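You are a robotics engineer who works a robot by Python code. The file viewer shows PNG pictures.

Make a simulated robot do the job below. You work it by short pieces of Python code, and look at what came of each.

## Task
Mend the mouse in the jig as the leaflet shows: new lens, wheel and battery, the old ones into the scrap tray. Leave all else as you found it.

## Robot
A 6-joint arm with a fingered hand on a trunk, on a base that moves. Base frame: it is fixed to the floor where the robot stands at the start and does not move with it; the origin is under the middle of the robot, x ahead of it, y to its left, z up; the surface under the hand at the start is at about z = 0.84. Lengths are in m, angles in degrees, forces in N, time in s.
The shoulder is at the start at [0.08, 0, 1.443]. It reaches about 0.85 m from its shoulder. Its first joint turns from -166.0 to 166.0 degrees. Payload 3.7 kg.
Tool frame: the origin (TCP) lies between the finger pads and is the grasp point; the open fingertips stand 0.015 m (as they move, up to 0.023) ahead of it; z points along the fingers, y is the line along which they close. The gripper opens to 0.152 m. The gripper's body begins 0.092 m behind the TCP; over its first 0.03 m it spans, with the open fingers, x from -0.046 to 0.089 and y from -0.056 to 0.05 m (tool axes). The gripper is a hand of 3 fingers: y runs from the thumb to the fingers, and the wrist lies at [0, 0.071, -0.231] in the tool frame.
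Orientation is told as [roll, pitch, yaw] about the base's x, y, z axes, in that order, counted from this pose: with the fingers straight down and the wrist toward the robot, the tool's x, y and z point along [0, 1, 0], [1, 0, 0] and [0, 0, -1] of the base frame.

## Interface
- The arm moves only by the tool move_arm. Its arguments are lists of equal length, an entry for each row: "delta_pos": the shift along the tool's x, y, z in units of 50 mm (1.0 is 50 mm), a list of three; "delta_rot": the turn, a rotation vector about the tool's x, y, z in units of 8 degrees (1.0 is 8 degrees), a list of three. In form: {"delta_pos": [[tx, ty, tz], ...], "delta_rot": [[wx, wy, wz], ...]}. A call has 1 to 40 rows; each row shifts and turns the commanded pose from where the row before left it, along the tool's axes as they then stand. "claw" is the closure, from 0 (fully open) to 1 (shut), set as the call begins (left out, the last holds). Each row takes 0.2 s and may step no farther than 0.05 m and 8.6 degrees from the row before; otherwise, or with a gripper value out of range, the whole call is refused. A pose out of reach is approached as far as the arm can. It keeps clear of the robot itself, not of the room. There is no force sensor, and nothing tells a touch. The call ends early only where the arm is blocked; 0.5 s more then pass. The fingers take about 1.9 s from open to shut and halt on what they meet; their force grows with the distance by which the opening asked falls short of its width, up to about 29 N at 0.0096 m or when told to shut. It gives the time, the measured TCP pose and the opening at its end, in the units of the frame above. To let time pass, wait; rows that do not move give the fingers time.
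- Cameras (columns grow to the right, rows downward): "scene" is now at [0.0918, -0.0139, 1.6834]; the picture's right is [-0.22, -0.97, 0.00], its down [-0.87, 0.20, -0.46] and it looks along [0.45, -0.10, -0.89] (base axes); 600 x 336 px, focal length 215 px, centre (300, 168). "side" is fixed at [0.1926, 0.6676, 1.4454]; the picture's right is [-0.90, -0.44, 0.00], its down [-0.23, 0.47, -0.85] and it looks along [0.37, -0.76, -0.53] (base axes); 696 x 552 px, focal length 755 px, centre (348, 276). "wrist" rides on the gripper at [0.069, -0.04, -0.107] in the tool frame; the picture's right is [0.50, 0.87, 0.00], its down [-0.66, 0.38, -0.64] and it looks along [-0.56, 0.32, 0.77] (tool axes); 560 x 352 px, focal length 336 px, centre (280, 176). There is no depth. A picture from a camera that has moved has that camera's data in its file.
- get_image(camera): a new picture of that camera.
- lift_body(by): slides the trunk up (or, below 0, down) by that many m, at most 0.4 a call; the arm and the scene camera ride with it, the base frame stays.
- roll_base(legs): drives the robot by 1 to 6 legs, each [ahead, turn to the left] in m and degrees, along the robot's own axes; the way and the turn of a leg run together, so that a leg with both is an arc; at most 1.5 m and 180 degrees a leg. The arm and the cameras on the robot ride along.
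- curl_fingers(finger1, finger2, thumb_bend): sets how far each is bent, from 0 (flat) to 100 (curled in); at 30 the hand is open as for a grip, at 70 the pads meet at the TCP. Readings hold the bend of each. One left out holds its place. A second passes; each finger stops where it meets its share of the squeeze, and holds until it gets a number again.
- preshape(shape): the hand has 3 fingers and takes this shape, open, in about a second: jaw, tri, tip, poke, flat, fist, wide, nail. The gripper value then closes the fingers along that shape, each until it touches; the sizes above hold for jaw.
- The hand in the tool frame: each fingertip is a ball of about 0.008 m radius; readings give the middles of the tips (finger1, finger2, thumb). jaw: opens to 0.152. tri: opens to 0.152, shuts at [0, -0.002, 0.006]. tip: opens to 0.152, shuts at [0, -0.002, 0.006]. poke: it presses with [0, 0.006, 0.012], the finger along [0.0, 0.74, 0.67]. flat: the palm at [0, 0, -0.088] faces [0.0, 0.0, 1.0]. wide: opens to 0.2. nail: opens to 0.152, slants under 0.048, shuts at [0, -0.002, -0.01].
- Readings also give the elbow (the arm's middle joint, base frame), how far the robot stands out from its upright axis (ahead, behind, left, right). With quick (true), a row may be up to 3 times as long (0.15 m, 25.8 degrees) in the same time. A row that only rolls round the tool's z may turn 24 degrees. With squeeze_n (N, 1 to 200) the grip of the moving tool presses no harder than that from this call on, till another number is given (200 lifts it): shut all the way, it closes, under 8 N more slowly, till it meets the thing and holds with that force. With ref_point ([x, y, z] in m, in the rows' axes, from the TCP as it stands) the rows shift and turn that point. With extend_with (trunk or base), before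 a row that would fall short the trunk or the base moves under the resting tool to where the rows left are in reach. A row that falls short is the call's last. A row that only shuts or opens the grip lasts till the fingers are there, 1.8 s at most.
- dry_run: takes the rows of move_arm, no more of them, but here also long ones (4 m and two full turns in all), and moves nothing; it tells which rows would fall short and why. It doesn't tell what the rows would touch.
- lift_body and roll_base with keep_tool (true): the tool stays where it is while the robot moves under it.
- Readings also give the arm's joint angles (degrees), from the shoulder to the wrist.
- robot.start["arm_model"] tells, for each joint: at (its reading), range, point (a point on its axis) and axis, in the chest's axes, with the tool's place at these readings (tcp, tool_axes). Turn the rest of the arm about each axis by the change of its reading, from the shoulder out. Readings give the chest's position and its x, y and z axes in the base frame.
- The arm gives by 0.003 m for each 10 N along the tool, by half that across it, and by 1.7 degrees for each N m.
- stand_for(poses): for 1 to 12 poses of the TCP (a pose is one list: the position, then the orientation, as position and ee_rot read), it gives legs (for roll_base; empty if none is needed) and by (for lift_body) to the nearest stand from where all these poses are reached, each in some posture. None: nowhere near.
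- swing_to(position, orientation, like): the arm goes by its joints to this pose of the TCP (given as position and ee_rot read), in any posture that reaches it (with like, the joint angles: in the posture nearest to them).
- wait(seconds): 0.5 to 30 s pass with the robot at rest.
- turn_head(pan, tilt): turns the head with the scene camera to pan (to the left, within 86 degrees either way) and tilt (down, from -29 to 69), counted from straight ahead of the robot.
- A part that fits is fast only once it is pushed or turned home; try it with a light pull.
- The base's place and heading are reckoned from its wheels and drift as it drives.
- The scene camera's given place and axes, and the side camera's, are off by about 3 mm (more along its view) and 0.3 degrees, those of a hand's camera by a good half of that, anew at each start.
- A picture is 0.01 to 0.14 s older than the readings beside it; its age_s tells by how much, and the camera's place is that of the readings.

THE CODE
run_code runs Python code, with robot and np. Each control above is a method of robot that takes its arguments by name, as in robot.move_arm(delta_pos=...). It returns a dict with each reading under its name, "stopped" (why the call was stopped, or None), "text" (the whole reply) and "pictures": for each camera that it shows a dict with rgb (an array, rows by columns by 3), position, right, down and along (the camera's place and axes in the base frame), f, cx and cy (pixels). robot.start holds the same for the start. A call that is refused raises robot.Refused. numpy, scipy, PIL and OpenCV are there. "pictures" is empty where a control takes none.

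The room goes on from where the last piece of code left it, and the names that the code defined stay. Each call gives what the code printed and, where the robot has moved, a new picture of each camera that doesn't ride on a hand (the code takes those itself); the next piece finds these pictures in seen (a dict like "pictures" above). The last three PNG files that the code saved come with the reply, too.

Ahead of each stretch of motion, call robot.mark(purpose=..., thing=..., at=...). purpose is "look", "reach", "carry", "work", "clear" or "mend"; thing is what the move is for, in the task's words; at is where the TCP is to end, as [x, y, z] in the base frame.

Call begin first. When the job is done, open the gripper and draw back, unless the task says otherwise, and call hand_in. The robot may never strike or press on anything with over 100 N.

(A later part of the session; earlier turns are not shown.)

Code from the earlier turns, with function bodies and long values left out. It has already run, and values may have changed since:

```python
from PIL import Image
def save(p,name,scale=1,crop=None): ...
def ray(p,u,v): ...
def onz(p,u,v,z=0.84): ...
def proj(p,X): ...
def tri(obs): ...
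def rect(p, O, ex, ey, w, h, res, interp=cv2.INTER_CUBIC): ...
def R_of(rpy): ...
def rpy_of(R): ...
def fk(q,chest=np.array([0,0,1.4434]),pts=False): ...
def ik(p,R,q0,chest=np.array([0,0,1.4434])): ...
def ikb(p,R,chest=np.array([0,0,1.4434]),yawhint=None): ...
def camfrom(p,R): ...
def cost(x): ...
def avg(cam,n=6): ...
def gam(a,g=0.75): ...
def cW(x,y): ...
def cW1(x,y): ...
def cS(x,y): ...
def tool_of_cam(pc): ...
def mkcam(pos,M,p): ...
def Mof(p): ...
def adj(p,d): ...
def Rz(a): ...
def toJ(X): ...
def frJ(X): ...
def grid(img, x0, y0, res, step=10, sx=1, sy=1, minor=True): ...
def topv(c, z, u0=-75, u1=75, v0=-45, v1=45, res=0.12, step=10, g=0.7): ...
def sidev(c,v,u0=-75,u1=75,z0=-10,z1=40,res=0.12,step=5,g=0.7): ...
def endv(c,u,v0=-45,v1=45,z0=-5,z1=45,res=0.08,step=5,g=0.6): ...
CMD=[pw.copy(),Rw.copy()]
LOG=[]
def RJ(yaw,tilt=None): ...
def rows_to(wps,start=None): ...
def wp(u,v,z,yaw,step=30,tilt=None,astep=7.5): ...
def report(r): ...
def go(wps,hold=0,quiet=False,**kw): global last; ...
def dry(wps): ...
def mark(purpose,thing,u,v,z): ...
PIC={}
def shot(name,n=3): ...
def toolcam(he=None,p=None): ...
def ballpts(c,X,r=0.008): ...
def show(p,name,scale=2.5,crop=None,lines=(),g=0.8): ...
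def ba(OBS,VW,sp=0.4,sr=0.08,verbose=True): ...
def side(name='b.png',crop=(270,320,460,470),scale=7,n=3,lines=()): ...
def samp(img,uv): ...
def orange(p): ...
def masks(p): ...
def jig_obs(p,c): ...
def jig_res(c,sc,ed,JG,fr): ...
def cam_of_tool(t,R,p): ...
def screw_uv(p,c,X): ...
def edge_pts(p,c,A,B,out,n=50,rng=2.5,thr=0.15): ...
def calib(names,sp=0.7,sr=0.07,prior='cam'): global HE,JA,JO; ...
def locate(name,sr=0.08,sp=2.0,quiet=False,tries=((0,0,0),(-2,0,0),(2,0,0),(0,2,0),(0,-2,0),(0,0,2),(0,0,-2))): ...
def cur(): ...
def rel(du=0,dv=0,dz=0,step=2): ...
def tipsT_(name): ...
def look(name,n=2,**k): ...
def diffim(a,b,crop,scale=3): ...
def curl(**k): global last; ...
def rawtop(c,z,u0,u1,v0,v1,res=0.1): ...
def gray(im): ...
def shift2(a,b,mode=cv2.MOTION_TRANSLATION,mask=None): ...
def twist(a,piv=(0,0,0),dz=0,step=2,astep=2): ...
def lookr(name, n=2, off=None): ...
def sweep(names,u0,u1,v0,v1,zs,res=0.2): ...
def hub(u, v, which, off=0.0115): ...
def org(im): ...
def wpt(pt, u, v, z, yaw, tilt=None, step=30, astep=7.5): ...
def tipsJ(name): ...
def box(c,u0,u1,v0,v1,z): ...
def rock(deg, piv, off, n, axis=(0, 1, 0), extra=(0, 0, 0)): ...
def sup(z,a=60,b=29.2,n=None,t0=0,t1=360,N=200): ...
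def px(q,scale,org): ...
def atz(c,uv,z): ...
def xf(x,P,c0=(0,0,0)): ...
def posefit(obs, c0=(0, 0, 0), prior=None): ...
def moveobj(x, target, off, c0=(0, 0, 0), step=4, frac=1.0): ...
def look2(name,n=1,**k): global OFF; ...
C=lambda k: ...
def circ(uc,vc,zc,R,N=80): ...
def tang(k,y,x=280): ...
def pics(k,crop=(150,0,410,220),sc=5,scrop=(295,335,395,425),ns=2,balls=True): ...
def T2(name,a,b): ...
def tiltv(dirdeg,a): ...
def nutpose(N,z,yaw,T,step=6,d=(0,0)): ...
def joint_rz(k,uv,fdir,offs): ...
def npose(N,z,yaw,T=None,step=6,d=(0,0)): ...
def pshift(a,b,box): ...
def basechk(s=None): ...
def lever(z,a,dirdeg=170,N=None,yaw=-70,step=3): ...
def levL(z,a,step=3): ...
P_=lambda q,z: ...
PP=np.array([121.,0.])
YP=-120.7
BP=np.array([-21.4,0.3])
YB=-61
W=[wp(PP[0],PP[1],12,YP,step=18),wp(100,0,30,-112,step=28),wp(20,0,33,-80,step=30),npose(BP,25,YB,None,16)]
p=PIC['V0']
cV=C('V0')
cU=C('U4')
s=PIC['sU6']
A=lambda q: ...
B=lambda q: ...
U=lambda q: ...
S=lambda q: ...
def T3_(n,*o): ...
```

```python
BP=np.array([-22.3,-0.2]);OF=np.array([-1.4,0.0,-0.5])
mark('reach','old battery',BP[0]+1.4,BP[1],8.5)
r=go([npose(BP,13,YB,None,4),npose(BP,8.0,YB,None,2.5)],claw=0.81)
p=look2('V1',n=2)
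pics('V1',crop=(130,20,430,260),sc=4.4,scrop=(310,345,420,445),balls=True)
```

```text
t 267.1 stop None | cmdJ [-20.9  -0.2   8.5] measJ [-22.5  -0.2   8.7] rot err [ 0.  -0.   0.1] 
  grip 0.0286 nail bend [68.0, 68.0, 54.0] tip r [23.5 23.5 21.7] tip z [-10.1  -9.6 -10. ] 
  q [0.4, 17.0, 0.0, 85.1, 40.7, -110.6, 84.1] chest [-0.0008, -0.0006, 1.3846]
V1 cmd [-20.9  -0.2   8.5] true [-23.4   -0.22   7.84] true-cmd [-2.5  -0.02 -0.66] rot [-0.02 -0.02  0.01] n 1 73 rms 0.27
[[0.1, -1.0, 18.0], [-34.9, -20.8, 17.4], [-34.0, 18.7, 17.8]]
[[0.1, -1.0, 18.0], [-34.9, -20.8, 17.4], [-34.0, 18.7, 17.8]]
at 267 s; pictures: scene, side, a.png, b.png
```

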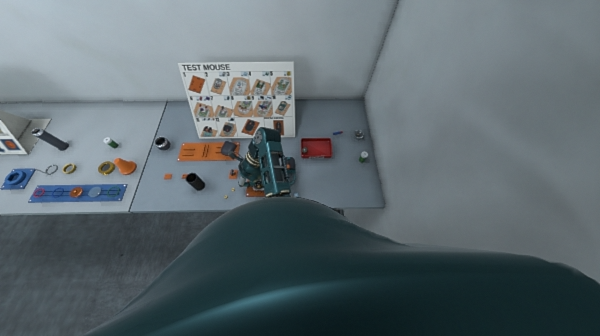

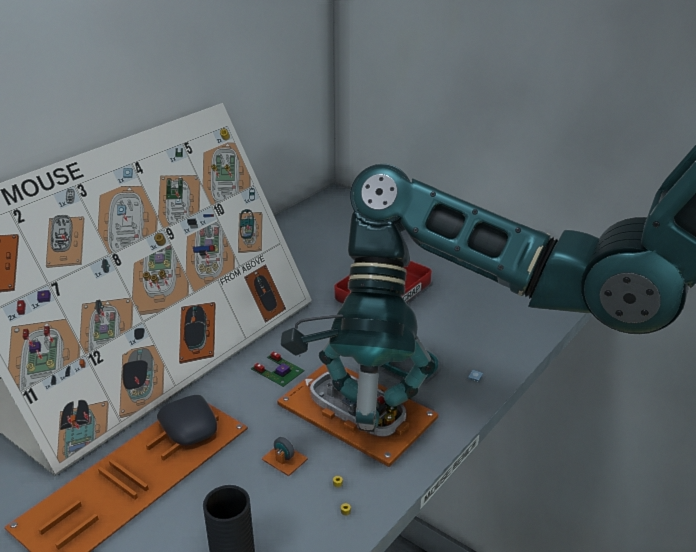

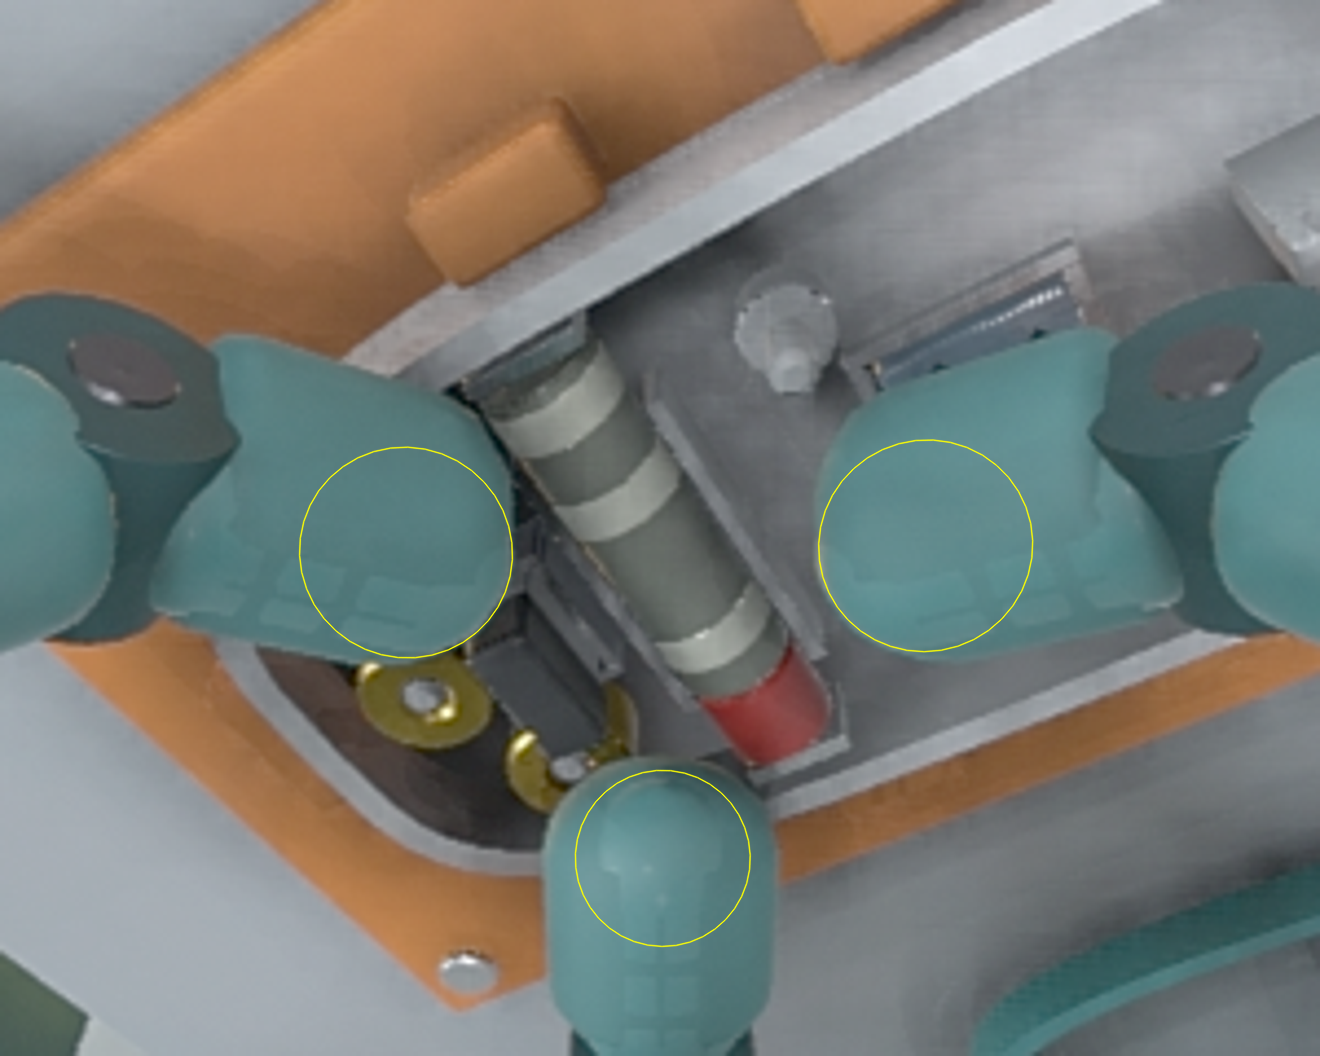

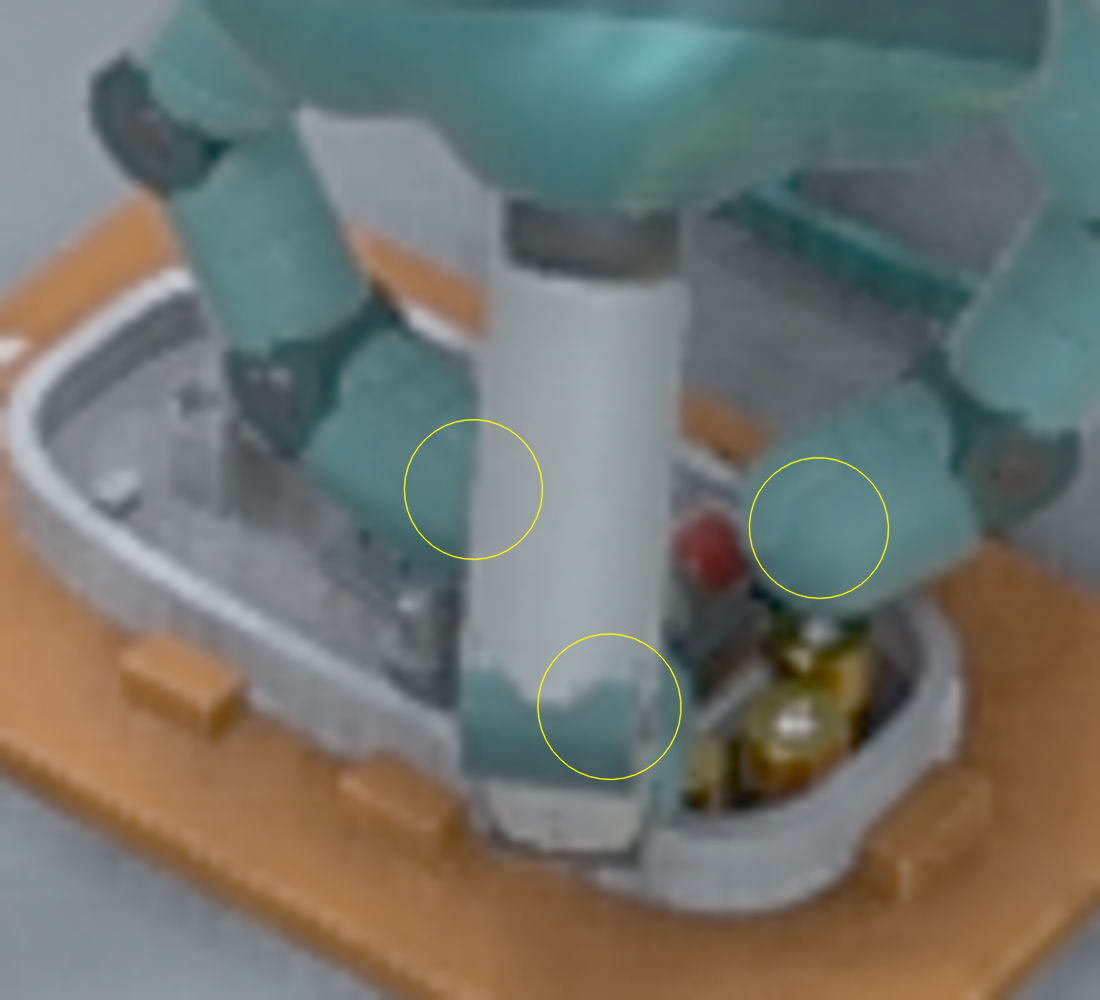

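```python
r=go([rel(0.7,0.3,-1.0,2)])
r=go([],hold=2,claw=1,squeeze_n=8)
p=look2('V2',n=1)
pics('V2',crop=(130,20,430,260),sc=4.4,scrop=(310,345,420,445),ns=1,balls=True)
```

```text
t 267.5 stop None | cmdJ [-20.2   0.1   7.5] measJ [-21.6  -0.3   8.7] rot err [ 0.  -0.1  0.1] 
  grip 0.0286 nail bend [68.0, 68.0, 54.0] tip r [23.5 23.5 21.7] tip z [-10.1  -9.6 -10. ] 
  q [0.4, 17.2, 0.0, 84.9, 40.7, -110.5, 84.0] chest [-0.0009, -0.0006, 1.3846]
t 269.0 stop None | cmdJ [-20.2   0.1   7.5] measJ [-21.5  -0.4   8.6] rot err [-0.1 -0.3  0.1] 
  grip 0.0132 nail bend [75.0, 71.0, 58.0] tip r [ 9.  17.5 16.1] tip z [-10.   -9.4 -10.9] 
  q [0.5, 17.2, 0.0, 84.8, 40.7, -110.5, 84.0] chest [-0.0013, -0.0006, 1.3846]
V2 cmd [-20.2   0.1   7.5] true [-22.36  -0.21   7.12] true-cmd [-2.16 -0.31 -0.38] rot [-0.   -0.05 -0.  ] n 1 67 rms 0.27
[[-13.4, -0.6, 17.1], [-31.1, -15.4, 16.5], [-29.9, 14.0, 18.0]]
[[-13.4, -0.6, 17.1], [-31.1, -15.4, 16.5], [-29.9, 14.0, 18.0]]
at 270 s; pictures: scene, side, a.png, b.png
```

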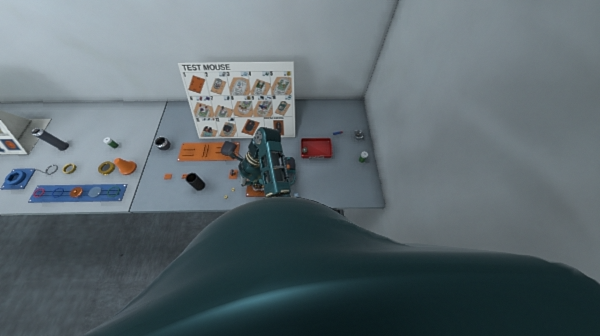

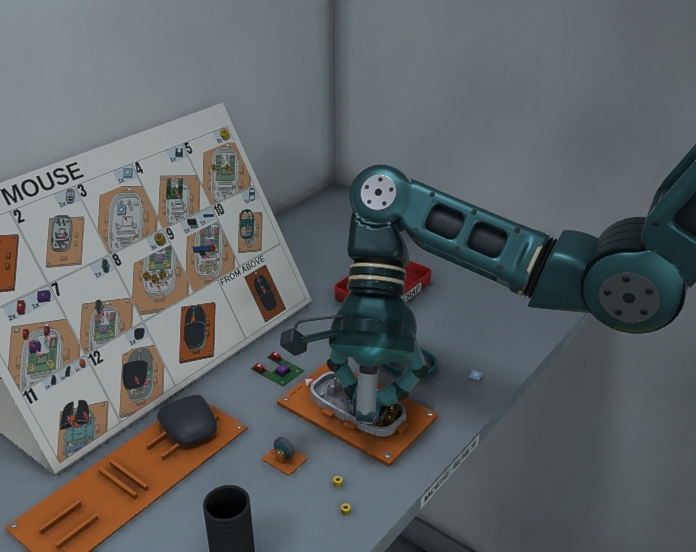

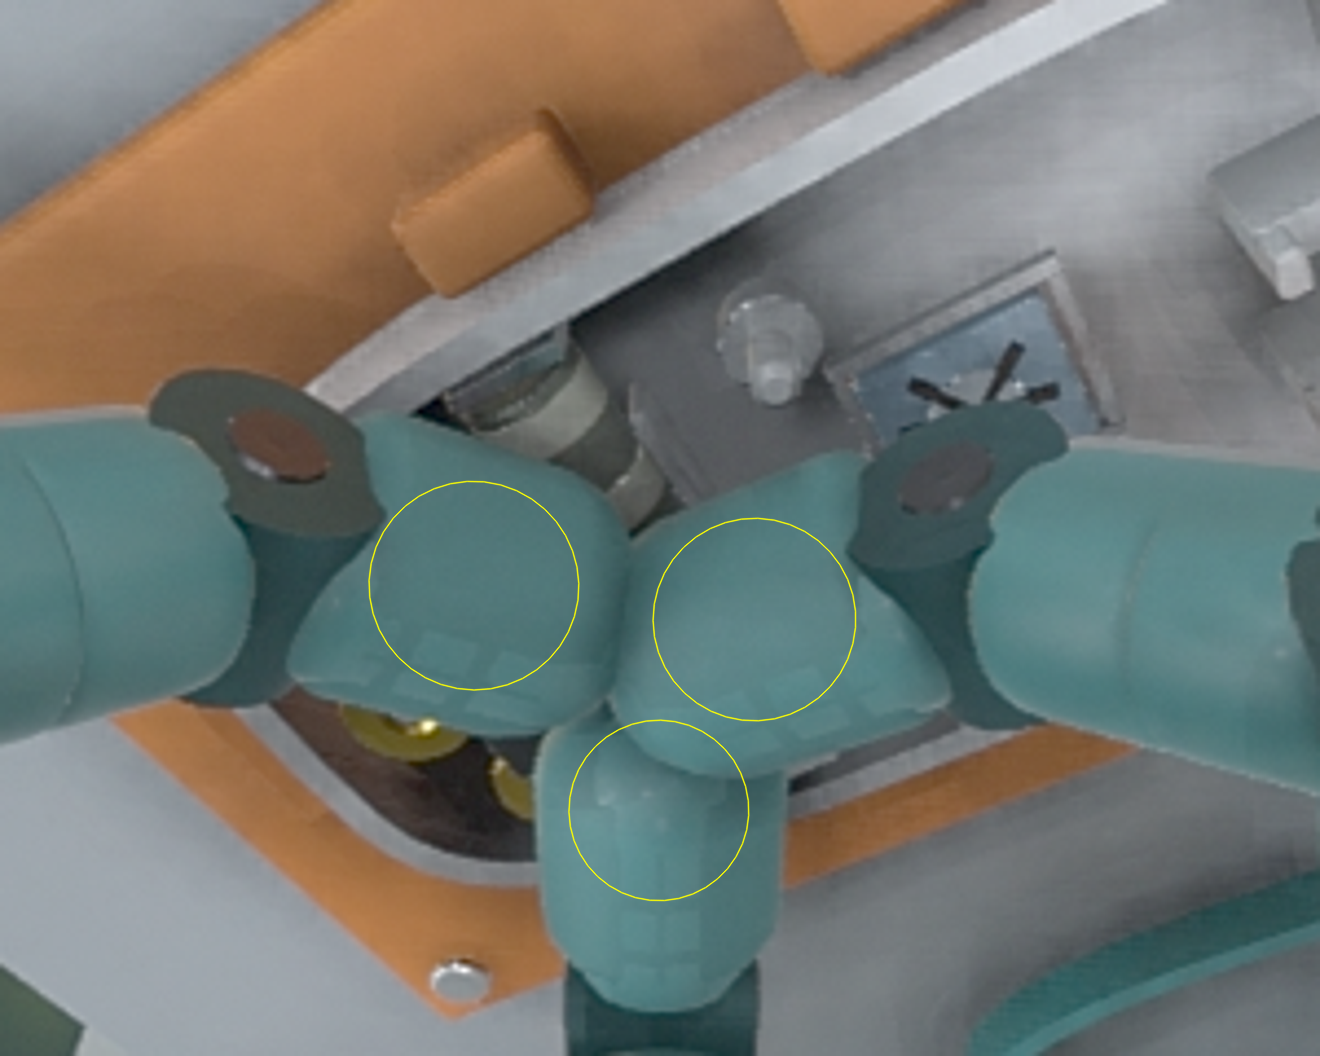

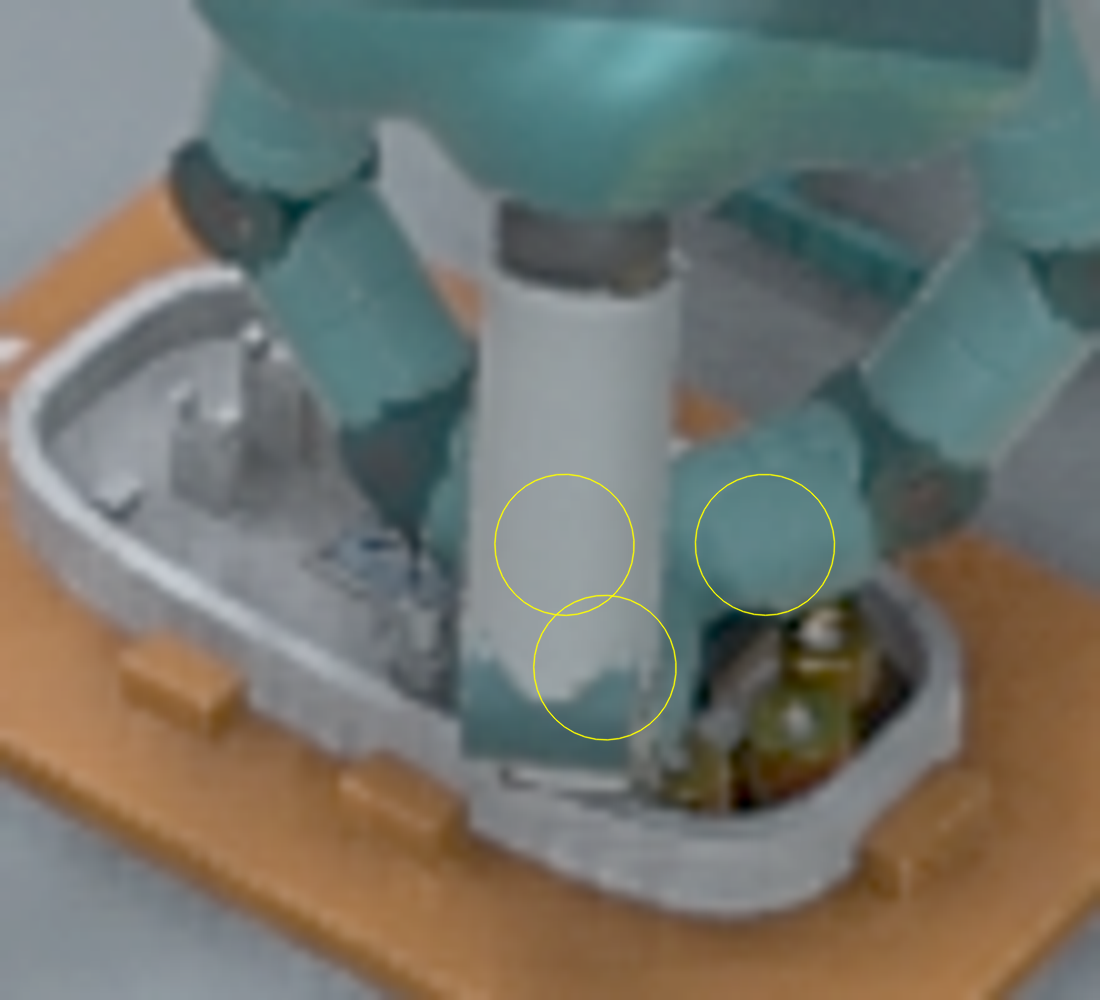

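```python
def settle(t=0.5):
    r=robot.wait(seconds=t);LOG.append((CMD[0].copy(),CMD[1].copy(),{a:v for a,v in r.items() if a!='pictures'}));report(r);return r
r=settle()
p=look2('V3',n=2)
pics('V3',crop=(130,20,430,260),sc=4.4,scrop=(310,345,420,445),ns=2,balls=True)
```

```text
t 270.1 stop None | cmdJ [-20.2   0.1   7.5] measJ [-20.9  -0.4   9.9] rot err [-0.1 -0.3  0.1] 
  grip 0.0001 nail bend [75.0, 74.0, 88.0] tip r [ 5.7 10.3  8.2] tip z [-8.6 -8.7 -8.7] 
  q [0.4, 17.2, 0.0, 85.1, 40.8, -110.6, 84.2] chest [-0.001, 0.0005, 1.3848]
V3 cmd [-20.2   0.1   7.5] true [-22.2    0.28   9.32] true-cmd [-2.    0.18  1.82] rot [ 0.03 -0.09 -0.  ] n 1 68 rms 0.78
[[-16.5, 0.5, 17.9], [-27.3, -8.6, 18.0], [-26.6, 7.2, 18.0]]
[[-16.5, 0.5, 17.9], [-27.3, -8.6, 18.0], [-26.6, 7.2, 18.0]]
at 270 s; pictures: scene, side, a.png, b.png
```

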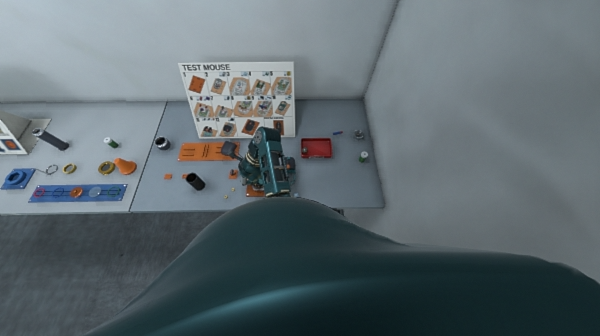

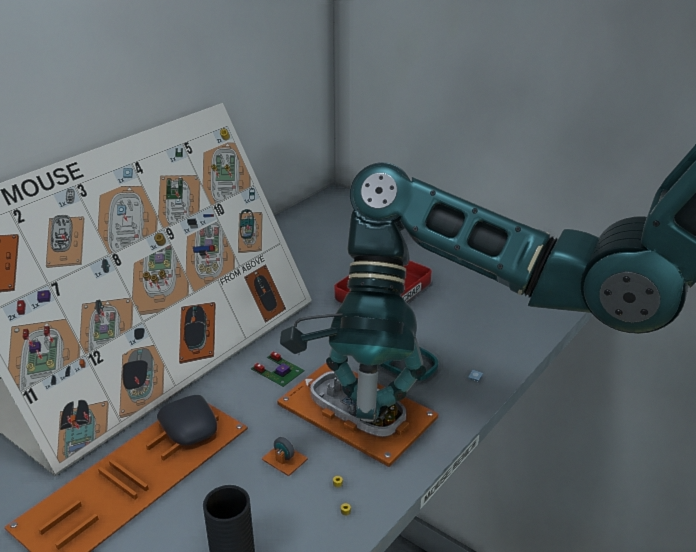

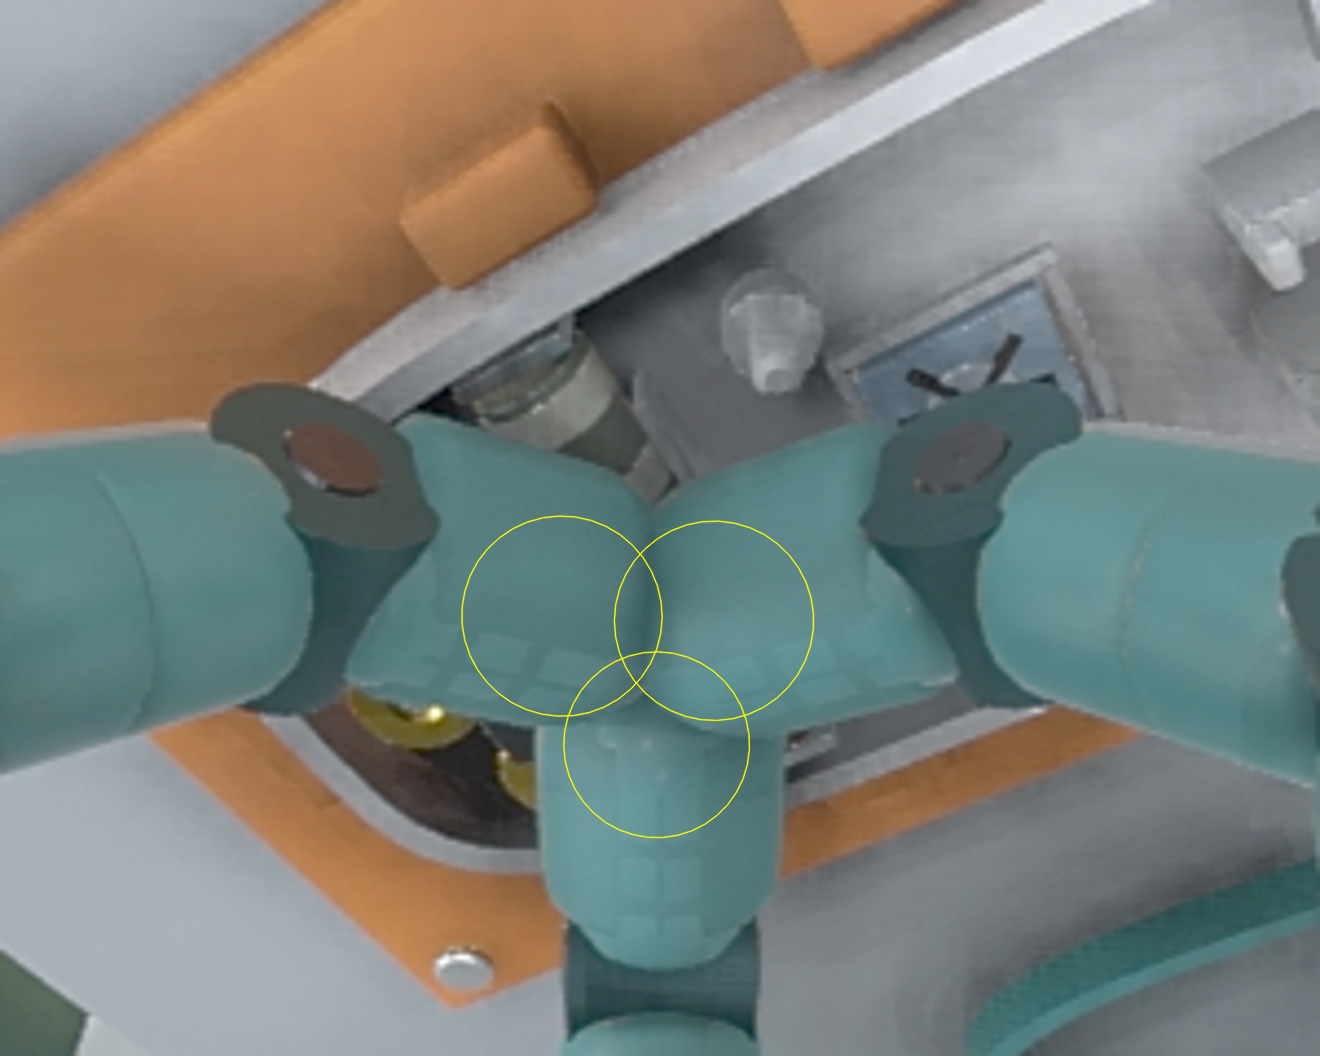

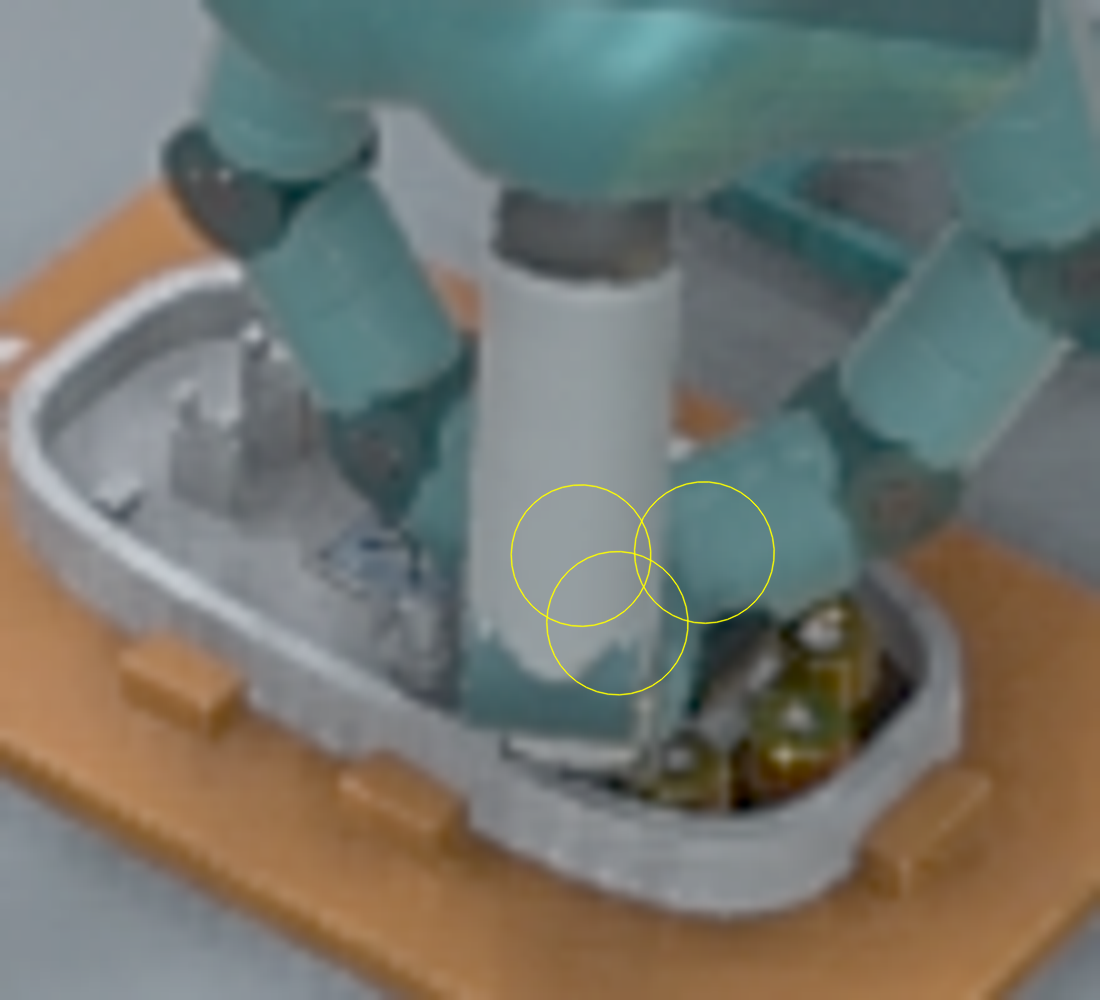

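```python
mark('mend','old battery',-22,0,6.5)
OF=np.array([-1.9,0.0,-0.5])
def bpose(u,z,a,v=-0.2,step=3,yaw=None): return wpt((0,0,-9.8),u-OF[0],v-OF[1],z-OF[2],YB if yaw is None else yaw,tiltv(180,a),step=step,astep=4)
dry([bpose(-21.7,21,3),bpose(-21.7,15.4,10),bpose(-21.7,15,19),bpose(-21.7,35,10)])
r=go([bpose(-21.7,21,2)],hold=1,claw=0.835,squeeze_n=3)
r=go([bpose(-21.7,19,10),bpose(-21.7,15.2,10,step=2)])
p=look2('V4',n=2)
pics('V4',crop=(130,20,430,260),sc=4.4,scrop=(310,345,420,445),ns=2,balls=True)
```

```text
14 rows: would fall short: row 10, 12 (row 10: joint 5 at its end (1 is at the shoulder); short by 0.004 m and 1.0 degrees; the last pose is in reach with the trunk moved by 0.05 m; with extend_with the robot looks for a place from which the rows are in reach)
fingertips at the last pose, as now bent (base frame): [[0.464, 0.063, 0.884], [0.451, 0.057, 0.886], [0.455, 0.071, 0.886]]
t 271.2 stop None | cmdJ [-20.1  -0.2  11.7] measJ [-21.   -0.8  10.9] rot err [ 0.  -0.2  0.1] 
  grip 0.0248 nail bend [70.0, 69.0, 55.0] tip r [20.9 19.8 20.9] tip z [-10.1 -10.1 -10.5] 
  q [0.8, 18.6, 0.0, 83.1, 41.6, -111.8, 85.0] chest [0.0001, 0.0004, 1.3849]
t 272.5 stop None | cmdJ [-21.5  -0.2   6. ] measJ [-22.   -1.2   5.7] rot err [ 0.1 -0.1  0.1] 
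  grip 0.0253 nail bend [70.0, 69.0, 55.0] tip r [20.9 21.3 20.9] tip z [-10.1 -10.3 -10.5] 
  q [1.6, 24.1, 0.0, 71.2, 43.6, -113.5, 85.7] chest [0.0002, 0.0004, 1.3849]
V4 cmd [-21.5  -0.2   6. ] true [-23.83  -0.45   5.56] true-cmd [-2.33 -0.25 -0.49] rot [0.03 0.01 0.06] n 1 71 rms 0.28
[[-1.5, -0.4, 11.9], [-32.4, -19.0, 17.5], [-32.2, 17.7, 17.7]]
[[-1.5, -0.4, 11.9], [-32.4, -19.0, 17.5], [-32.2, 17.7, 17.7]]
at 273 s; pictures: scene, side, a.png, b.png
```

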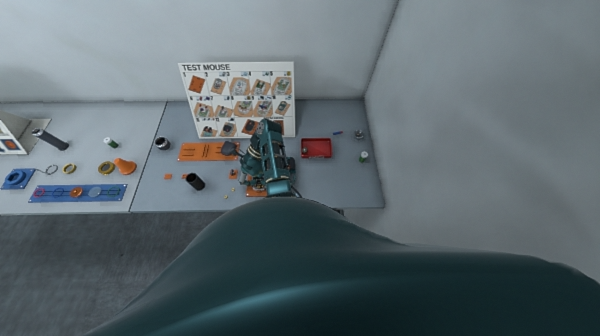

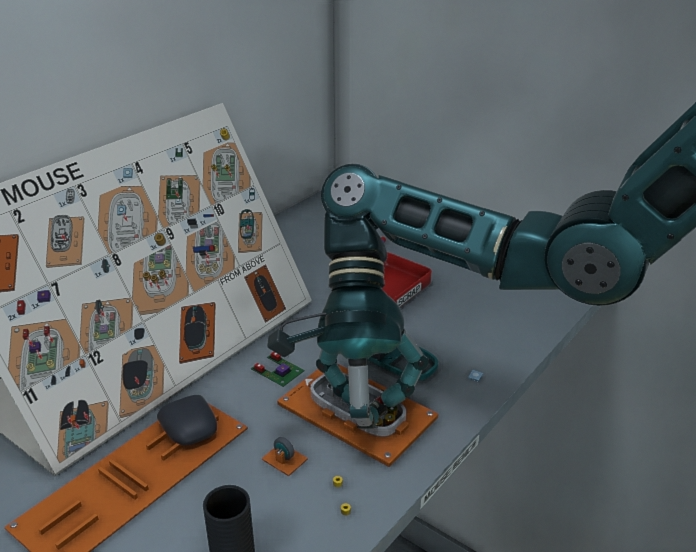

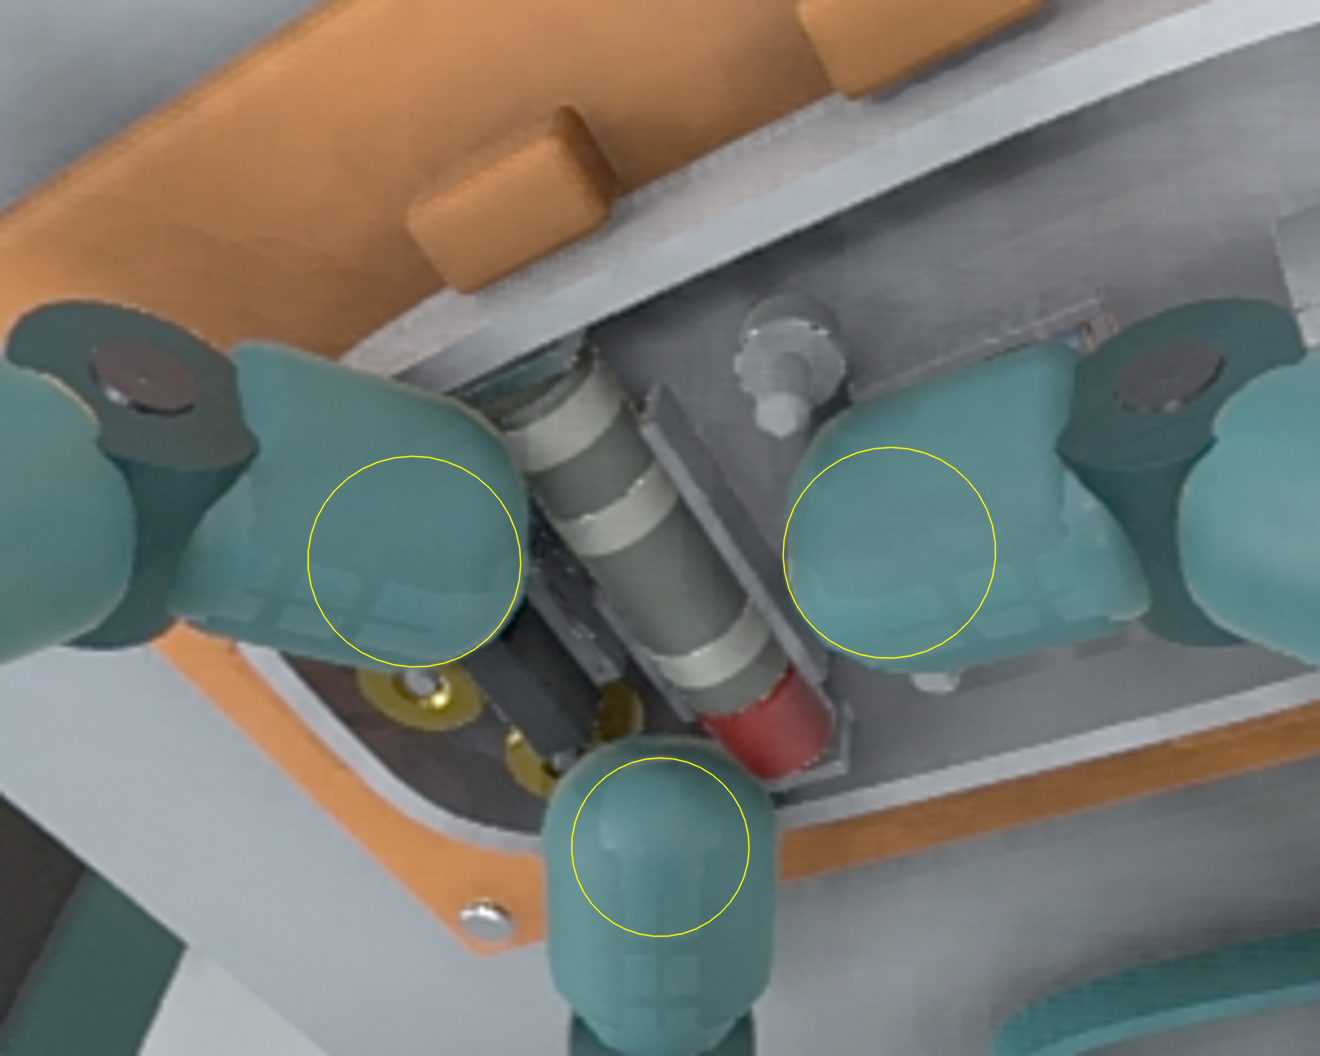

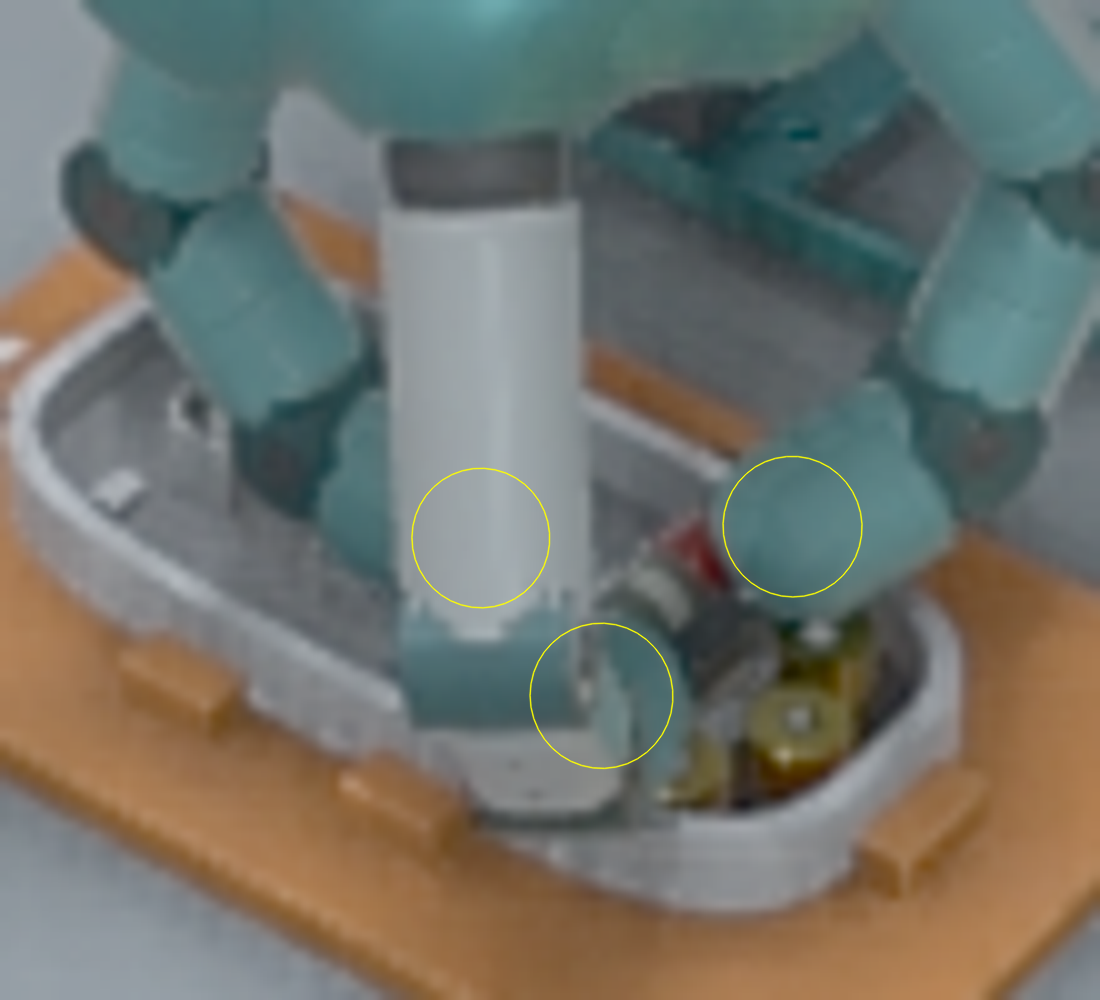

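```python
r=go([bpose(-21.5,14.8,7.5,v=0.1)])
r=go([],hold=2,claw=1,squeeze_n=3)
r=settle(0.5)
p=look2('V5',n=1)
pics('V5',crop=(130,20,430,260),sc=4.4,scrop=(310,345,420,445),ns=1,balls=True)
```

```text
t 273.3 stop None | cmdJ [-20.9   0.1   5.6] measJ [-21.8  -1.3   5.7] rot err [ 0.1 -0.   0.1] 
  grip 0.0251 nail bend [69.0, 69.0, 55.0] tip r [21.2 21.3 20.9] tip z [ -8.8 -10.3 -10.5] 
  q [1.3, 22.3, 0.0, 74.9, 42.9, -112.8, 85.3] chest [-0.0003, 0.0005, 1.3849]
t 274.9 stop None | cmdJ [-20.9   0.1   5.6] measJ [-22.7  -0.3   5.8] rot err [0.  0.1 0.1] 
  grip 0.0145 nail bend [73.0, 71.0, 58.0] tip r [13.3 16.2 16.2] tip z [-10.1  -9.1  -9.6] 
  q [1.3, 22.2, 0.0, 75.1, 42.9, -113.0, 85.5] chest [-0.0006, -0.0001, 1.3845]
t 275.8 stop None | cmdJ [-20.9   0.1   5.6] measJ [-22.6  -0.1   5.7] rot err [ 0.1 -0.   0.1] 
  grip 0.0152 nail bend [73.0, 72.0, 58.0] tip r [14.4 15.8 16.9] tip z [-12.1  -9.7 -10.6] 
  q [1.3, 22.2, 0.0, 75.0, 43.0, -112.9, 85.4] chest [-0.0006, -0.0001, 1.3845]
V5 cmd [-20.9   0.1   5.6] true [-24.36  -0.49   5.92] true-cmd [-3.48 -0.59  0.34] rot [0.04 0.   0.07] n 1 67 rms 0.24
[[-8.5, -0.5, 16.0], [-31.0, -14.2, 16.6], [-32.0, 13.8, 17.6]]
[[-8.5, -0.5, 16.0], [-31.0, -14.2, 16.6], [-32.0, 13.8, 17.6]]
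at 276 s; pictures: scene, side, a.png, b.png
```

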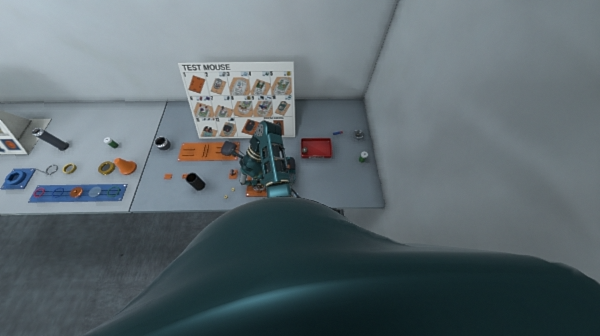

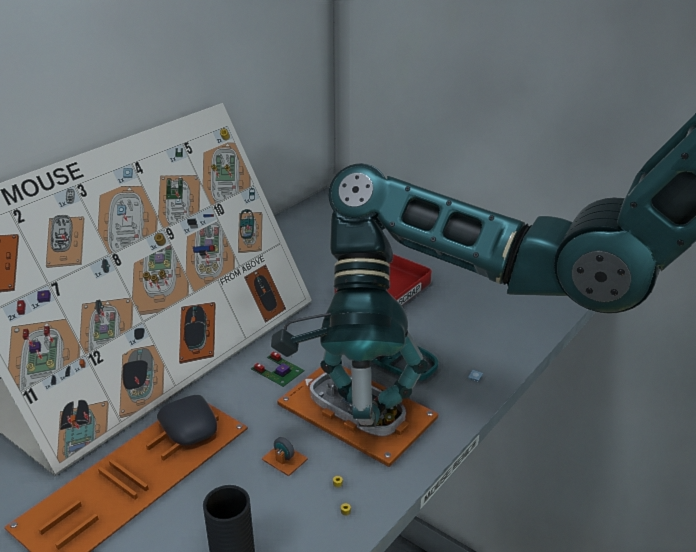

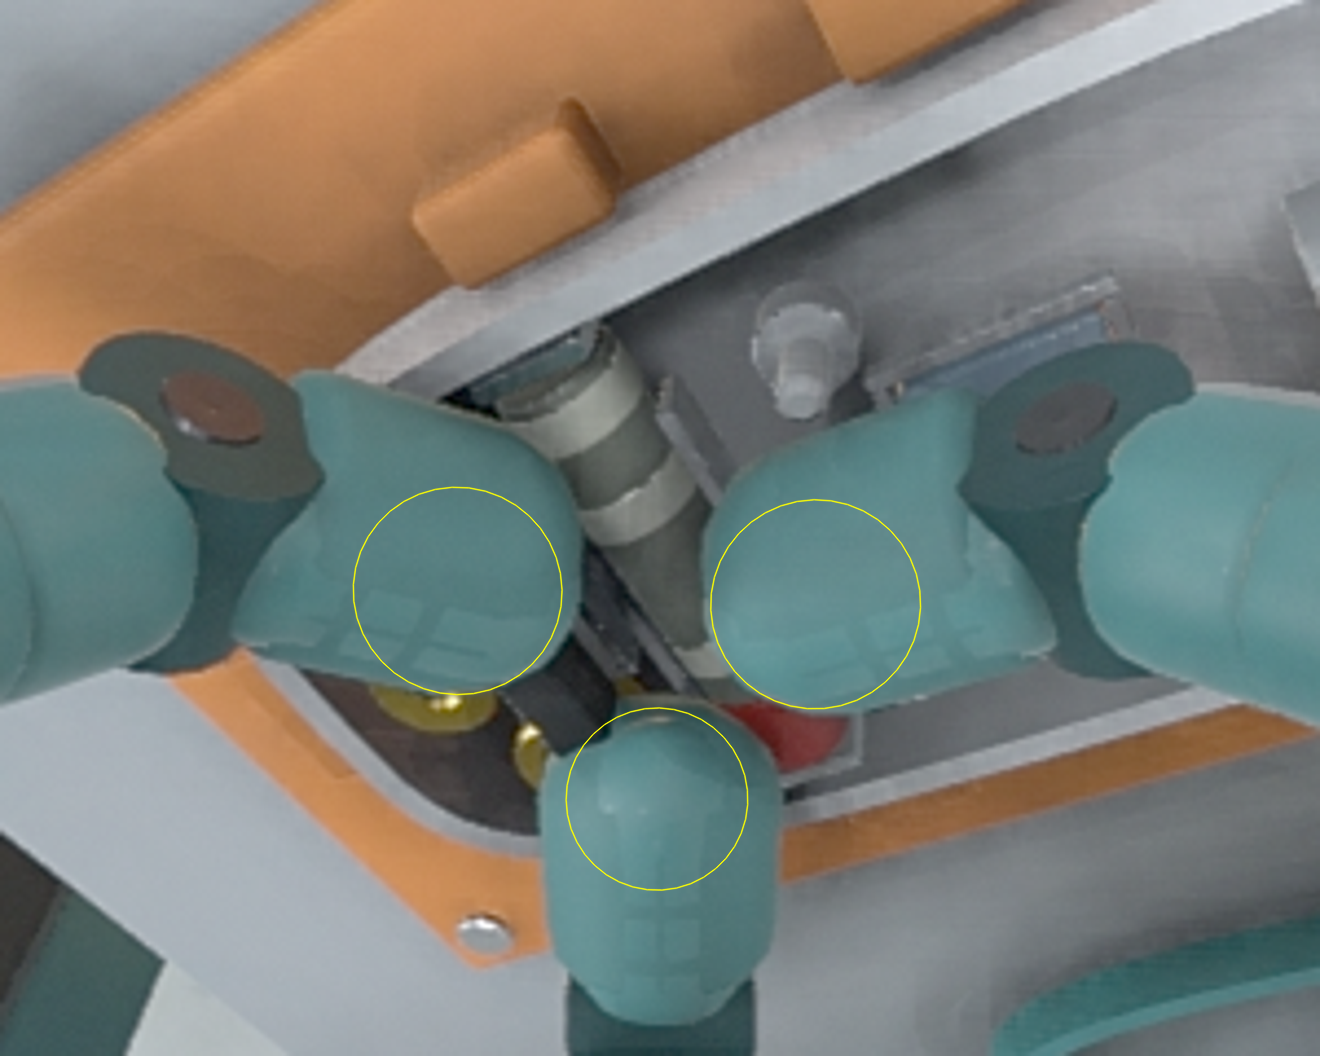

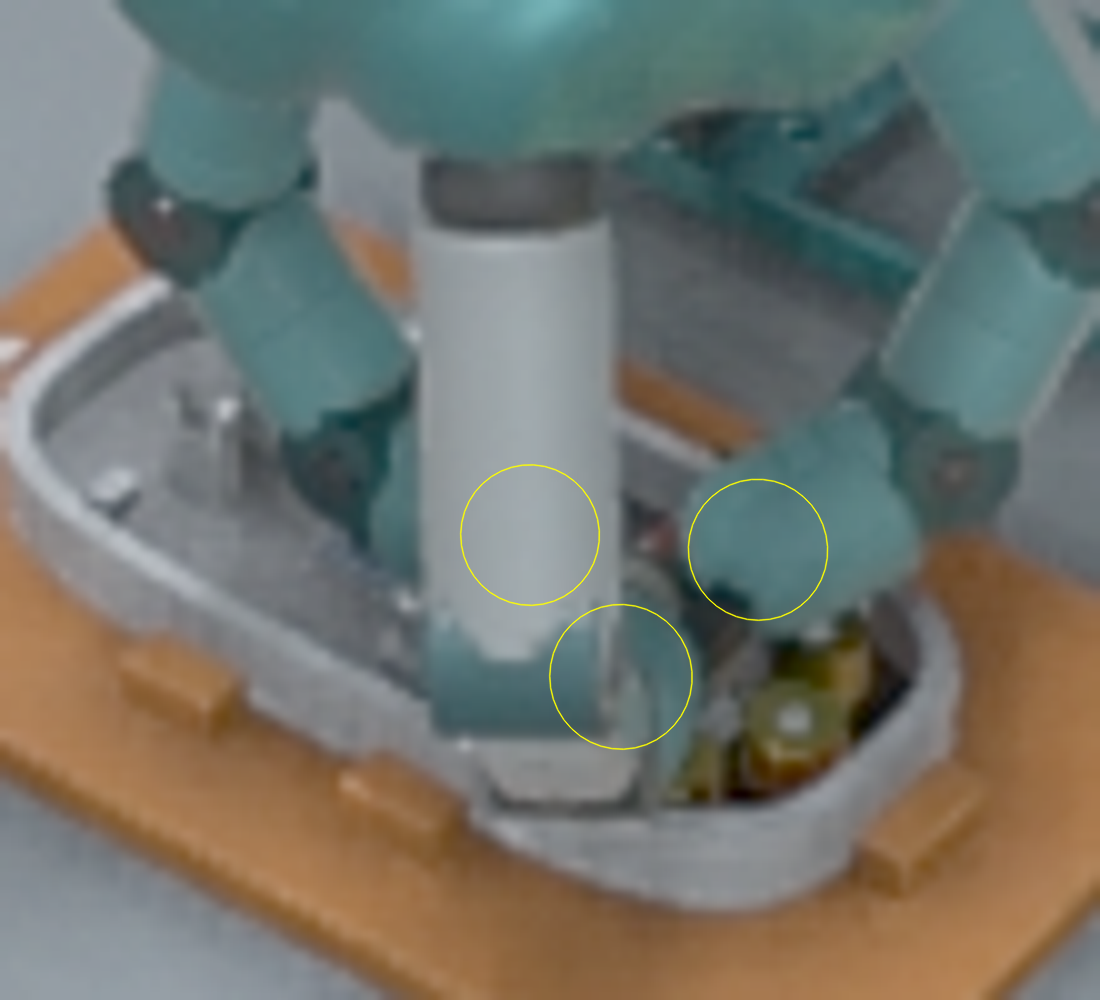

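```python
r=go([rel(2.0,0.3,-0.4,1.1)],hold=2)
p=look2('V6',n=1)
pics('V6',crop=(130,20,430,260),sc=4.4,scrop=(310,345,420,445),ns=1,balls=True)
```

```text
t 276.8 stop None | cmdJ [-18.9   0.4   5.2] measJ [-22.5  -0.1   5.2] rot err [0.  0.1 0.1] 
  grip 0.0153 nail bend [73.0, 72.0, 58.0] tip r [14.4 15.8 16.9] tip z [-12.1  -9.7 -10.6] 
  q [1.2, 22.5, 0.0, 74.5, 42.9, -112.8, 85.4] chest [-0.0015, 0.0005, 1.3845]
V6 cmd [-18.9   0.4   5.2] true [-24.35   0.05   5.81] true-cmd [-5.47 -0.35  0.63] rot [0.03 0.02 0.09] n 1 69 rms 0.29
[[-8.5, 0.1, 15.9], [-31.0, -13.6, 16.5], [-32.0, 14.3, 17.5]]
[[-8.5, 0.1, 15.9], [-31.0, -13.6, 16.5], [-32.0, 14.3, 17.5]]
at 277 s; pictures: scene, side, a.png, b.png
```

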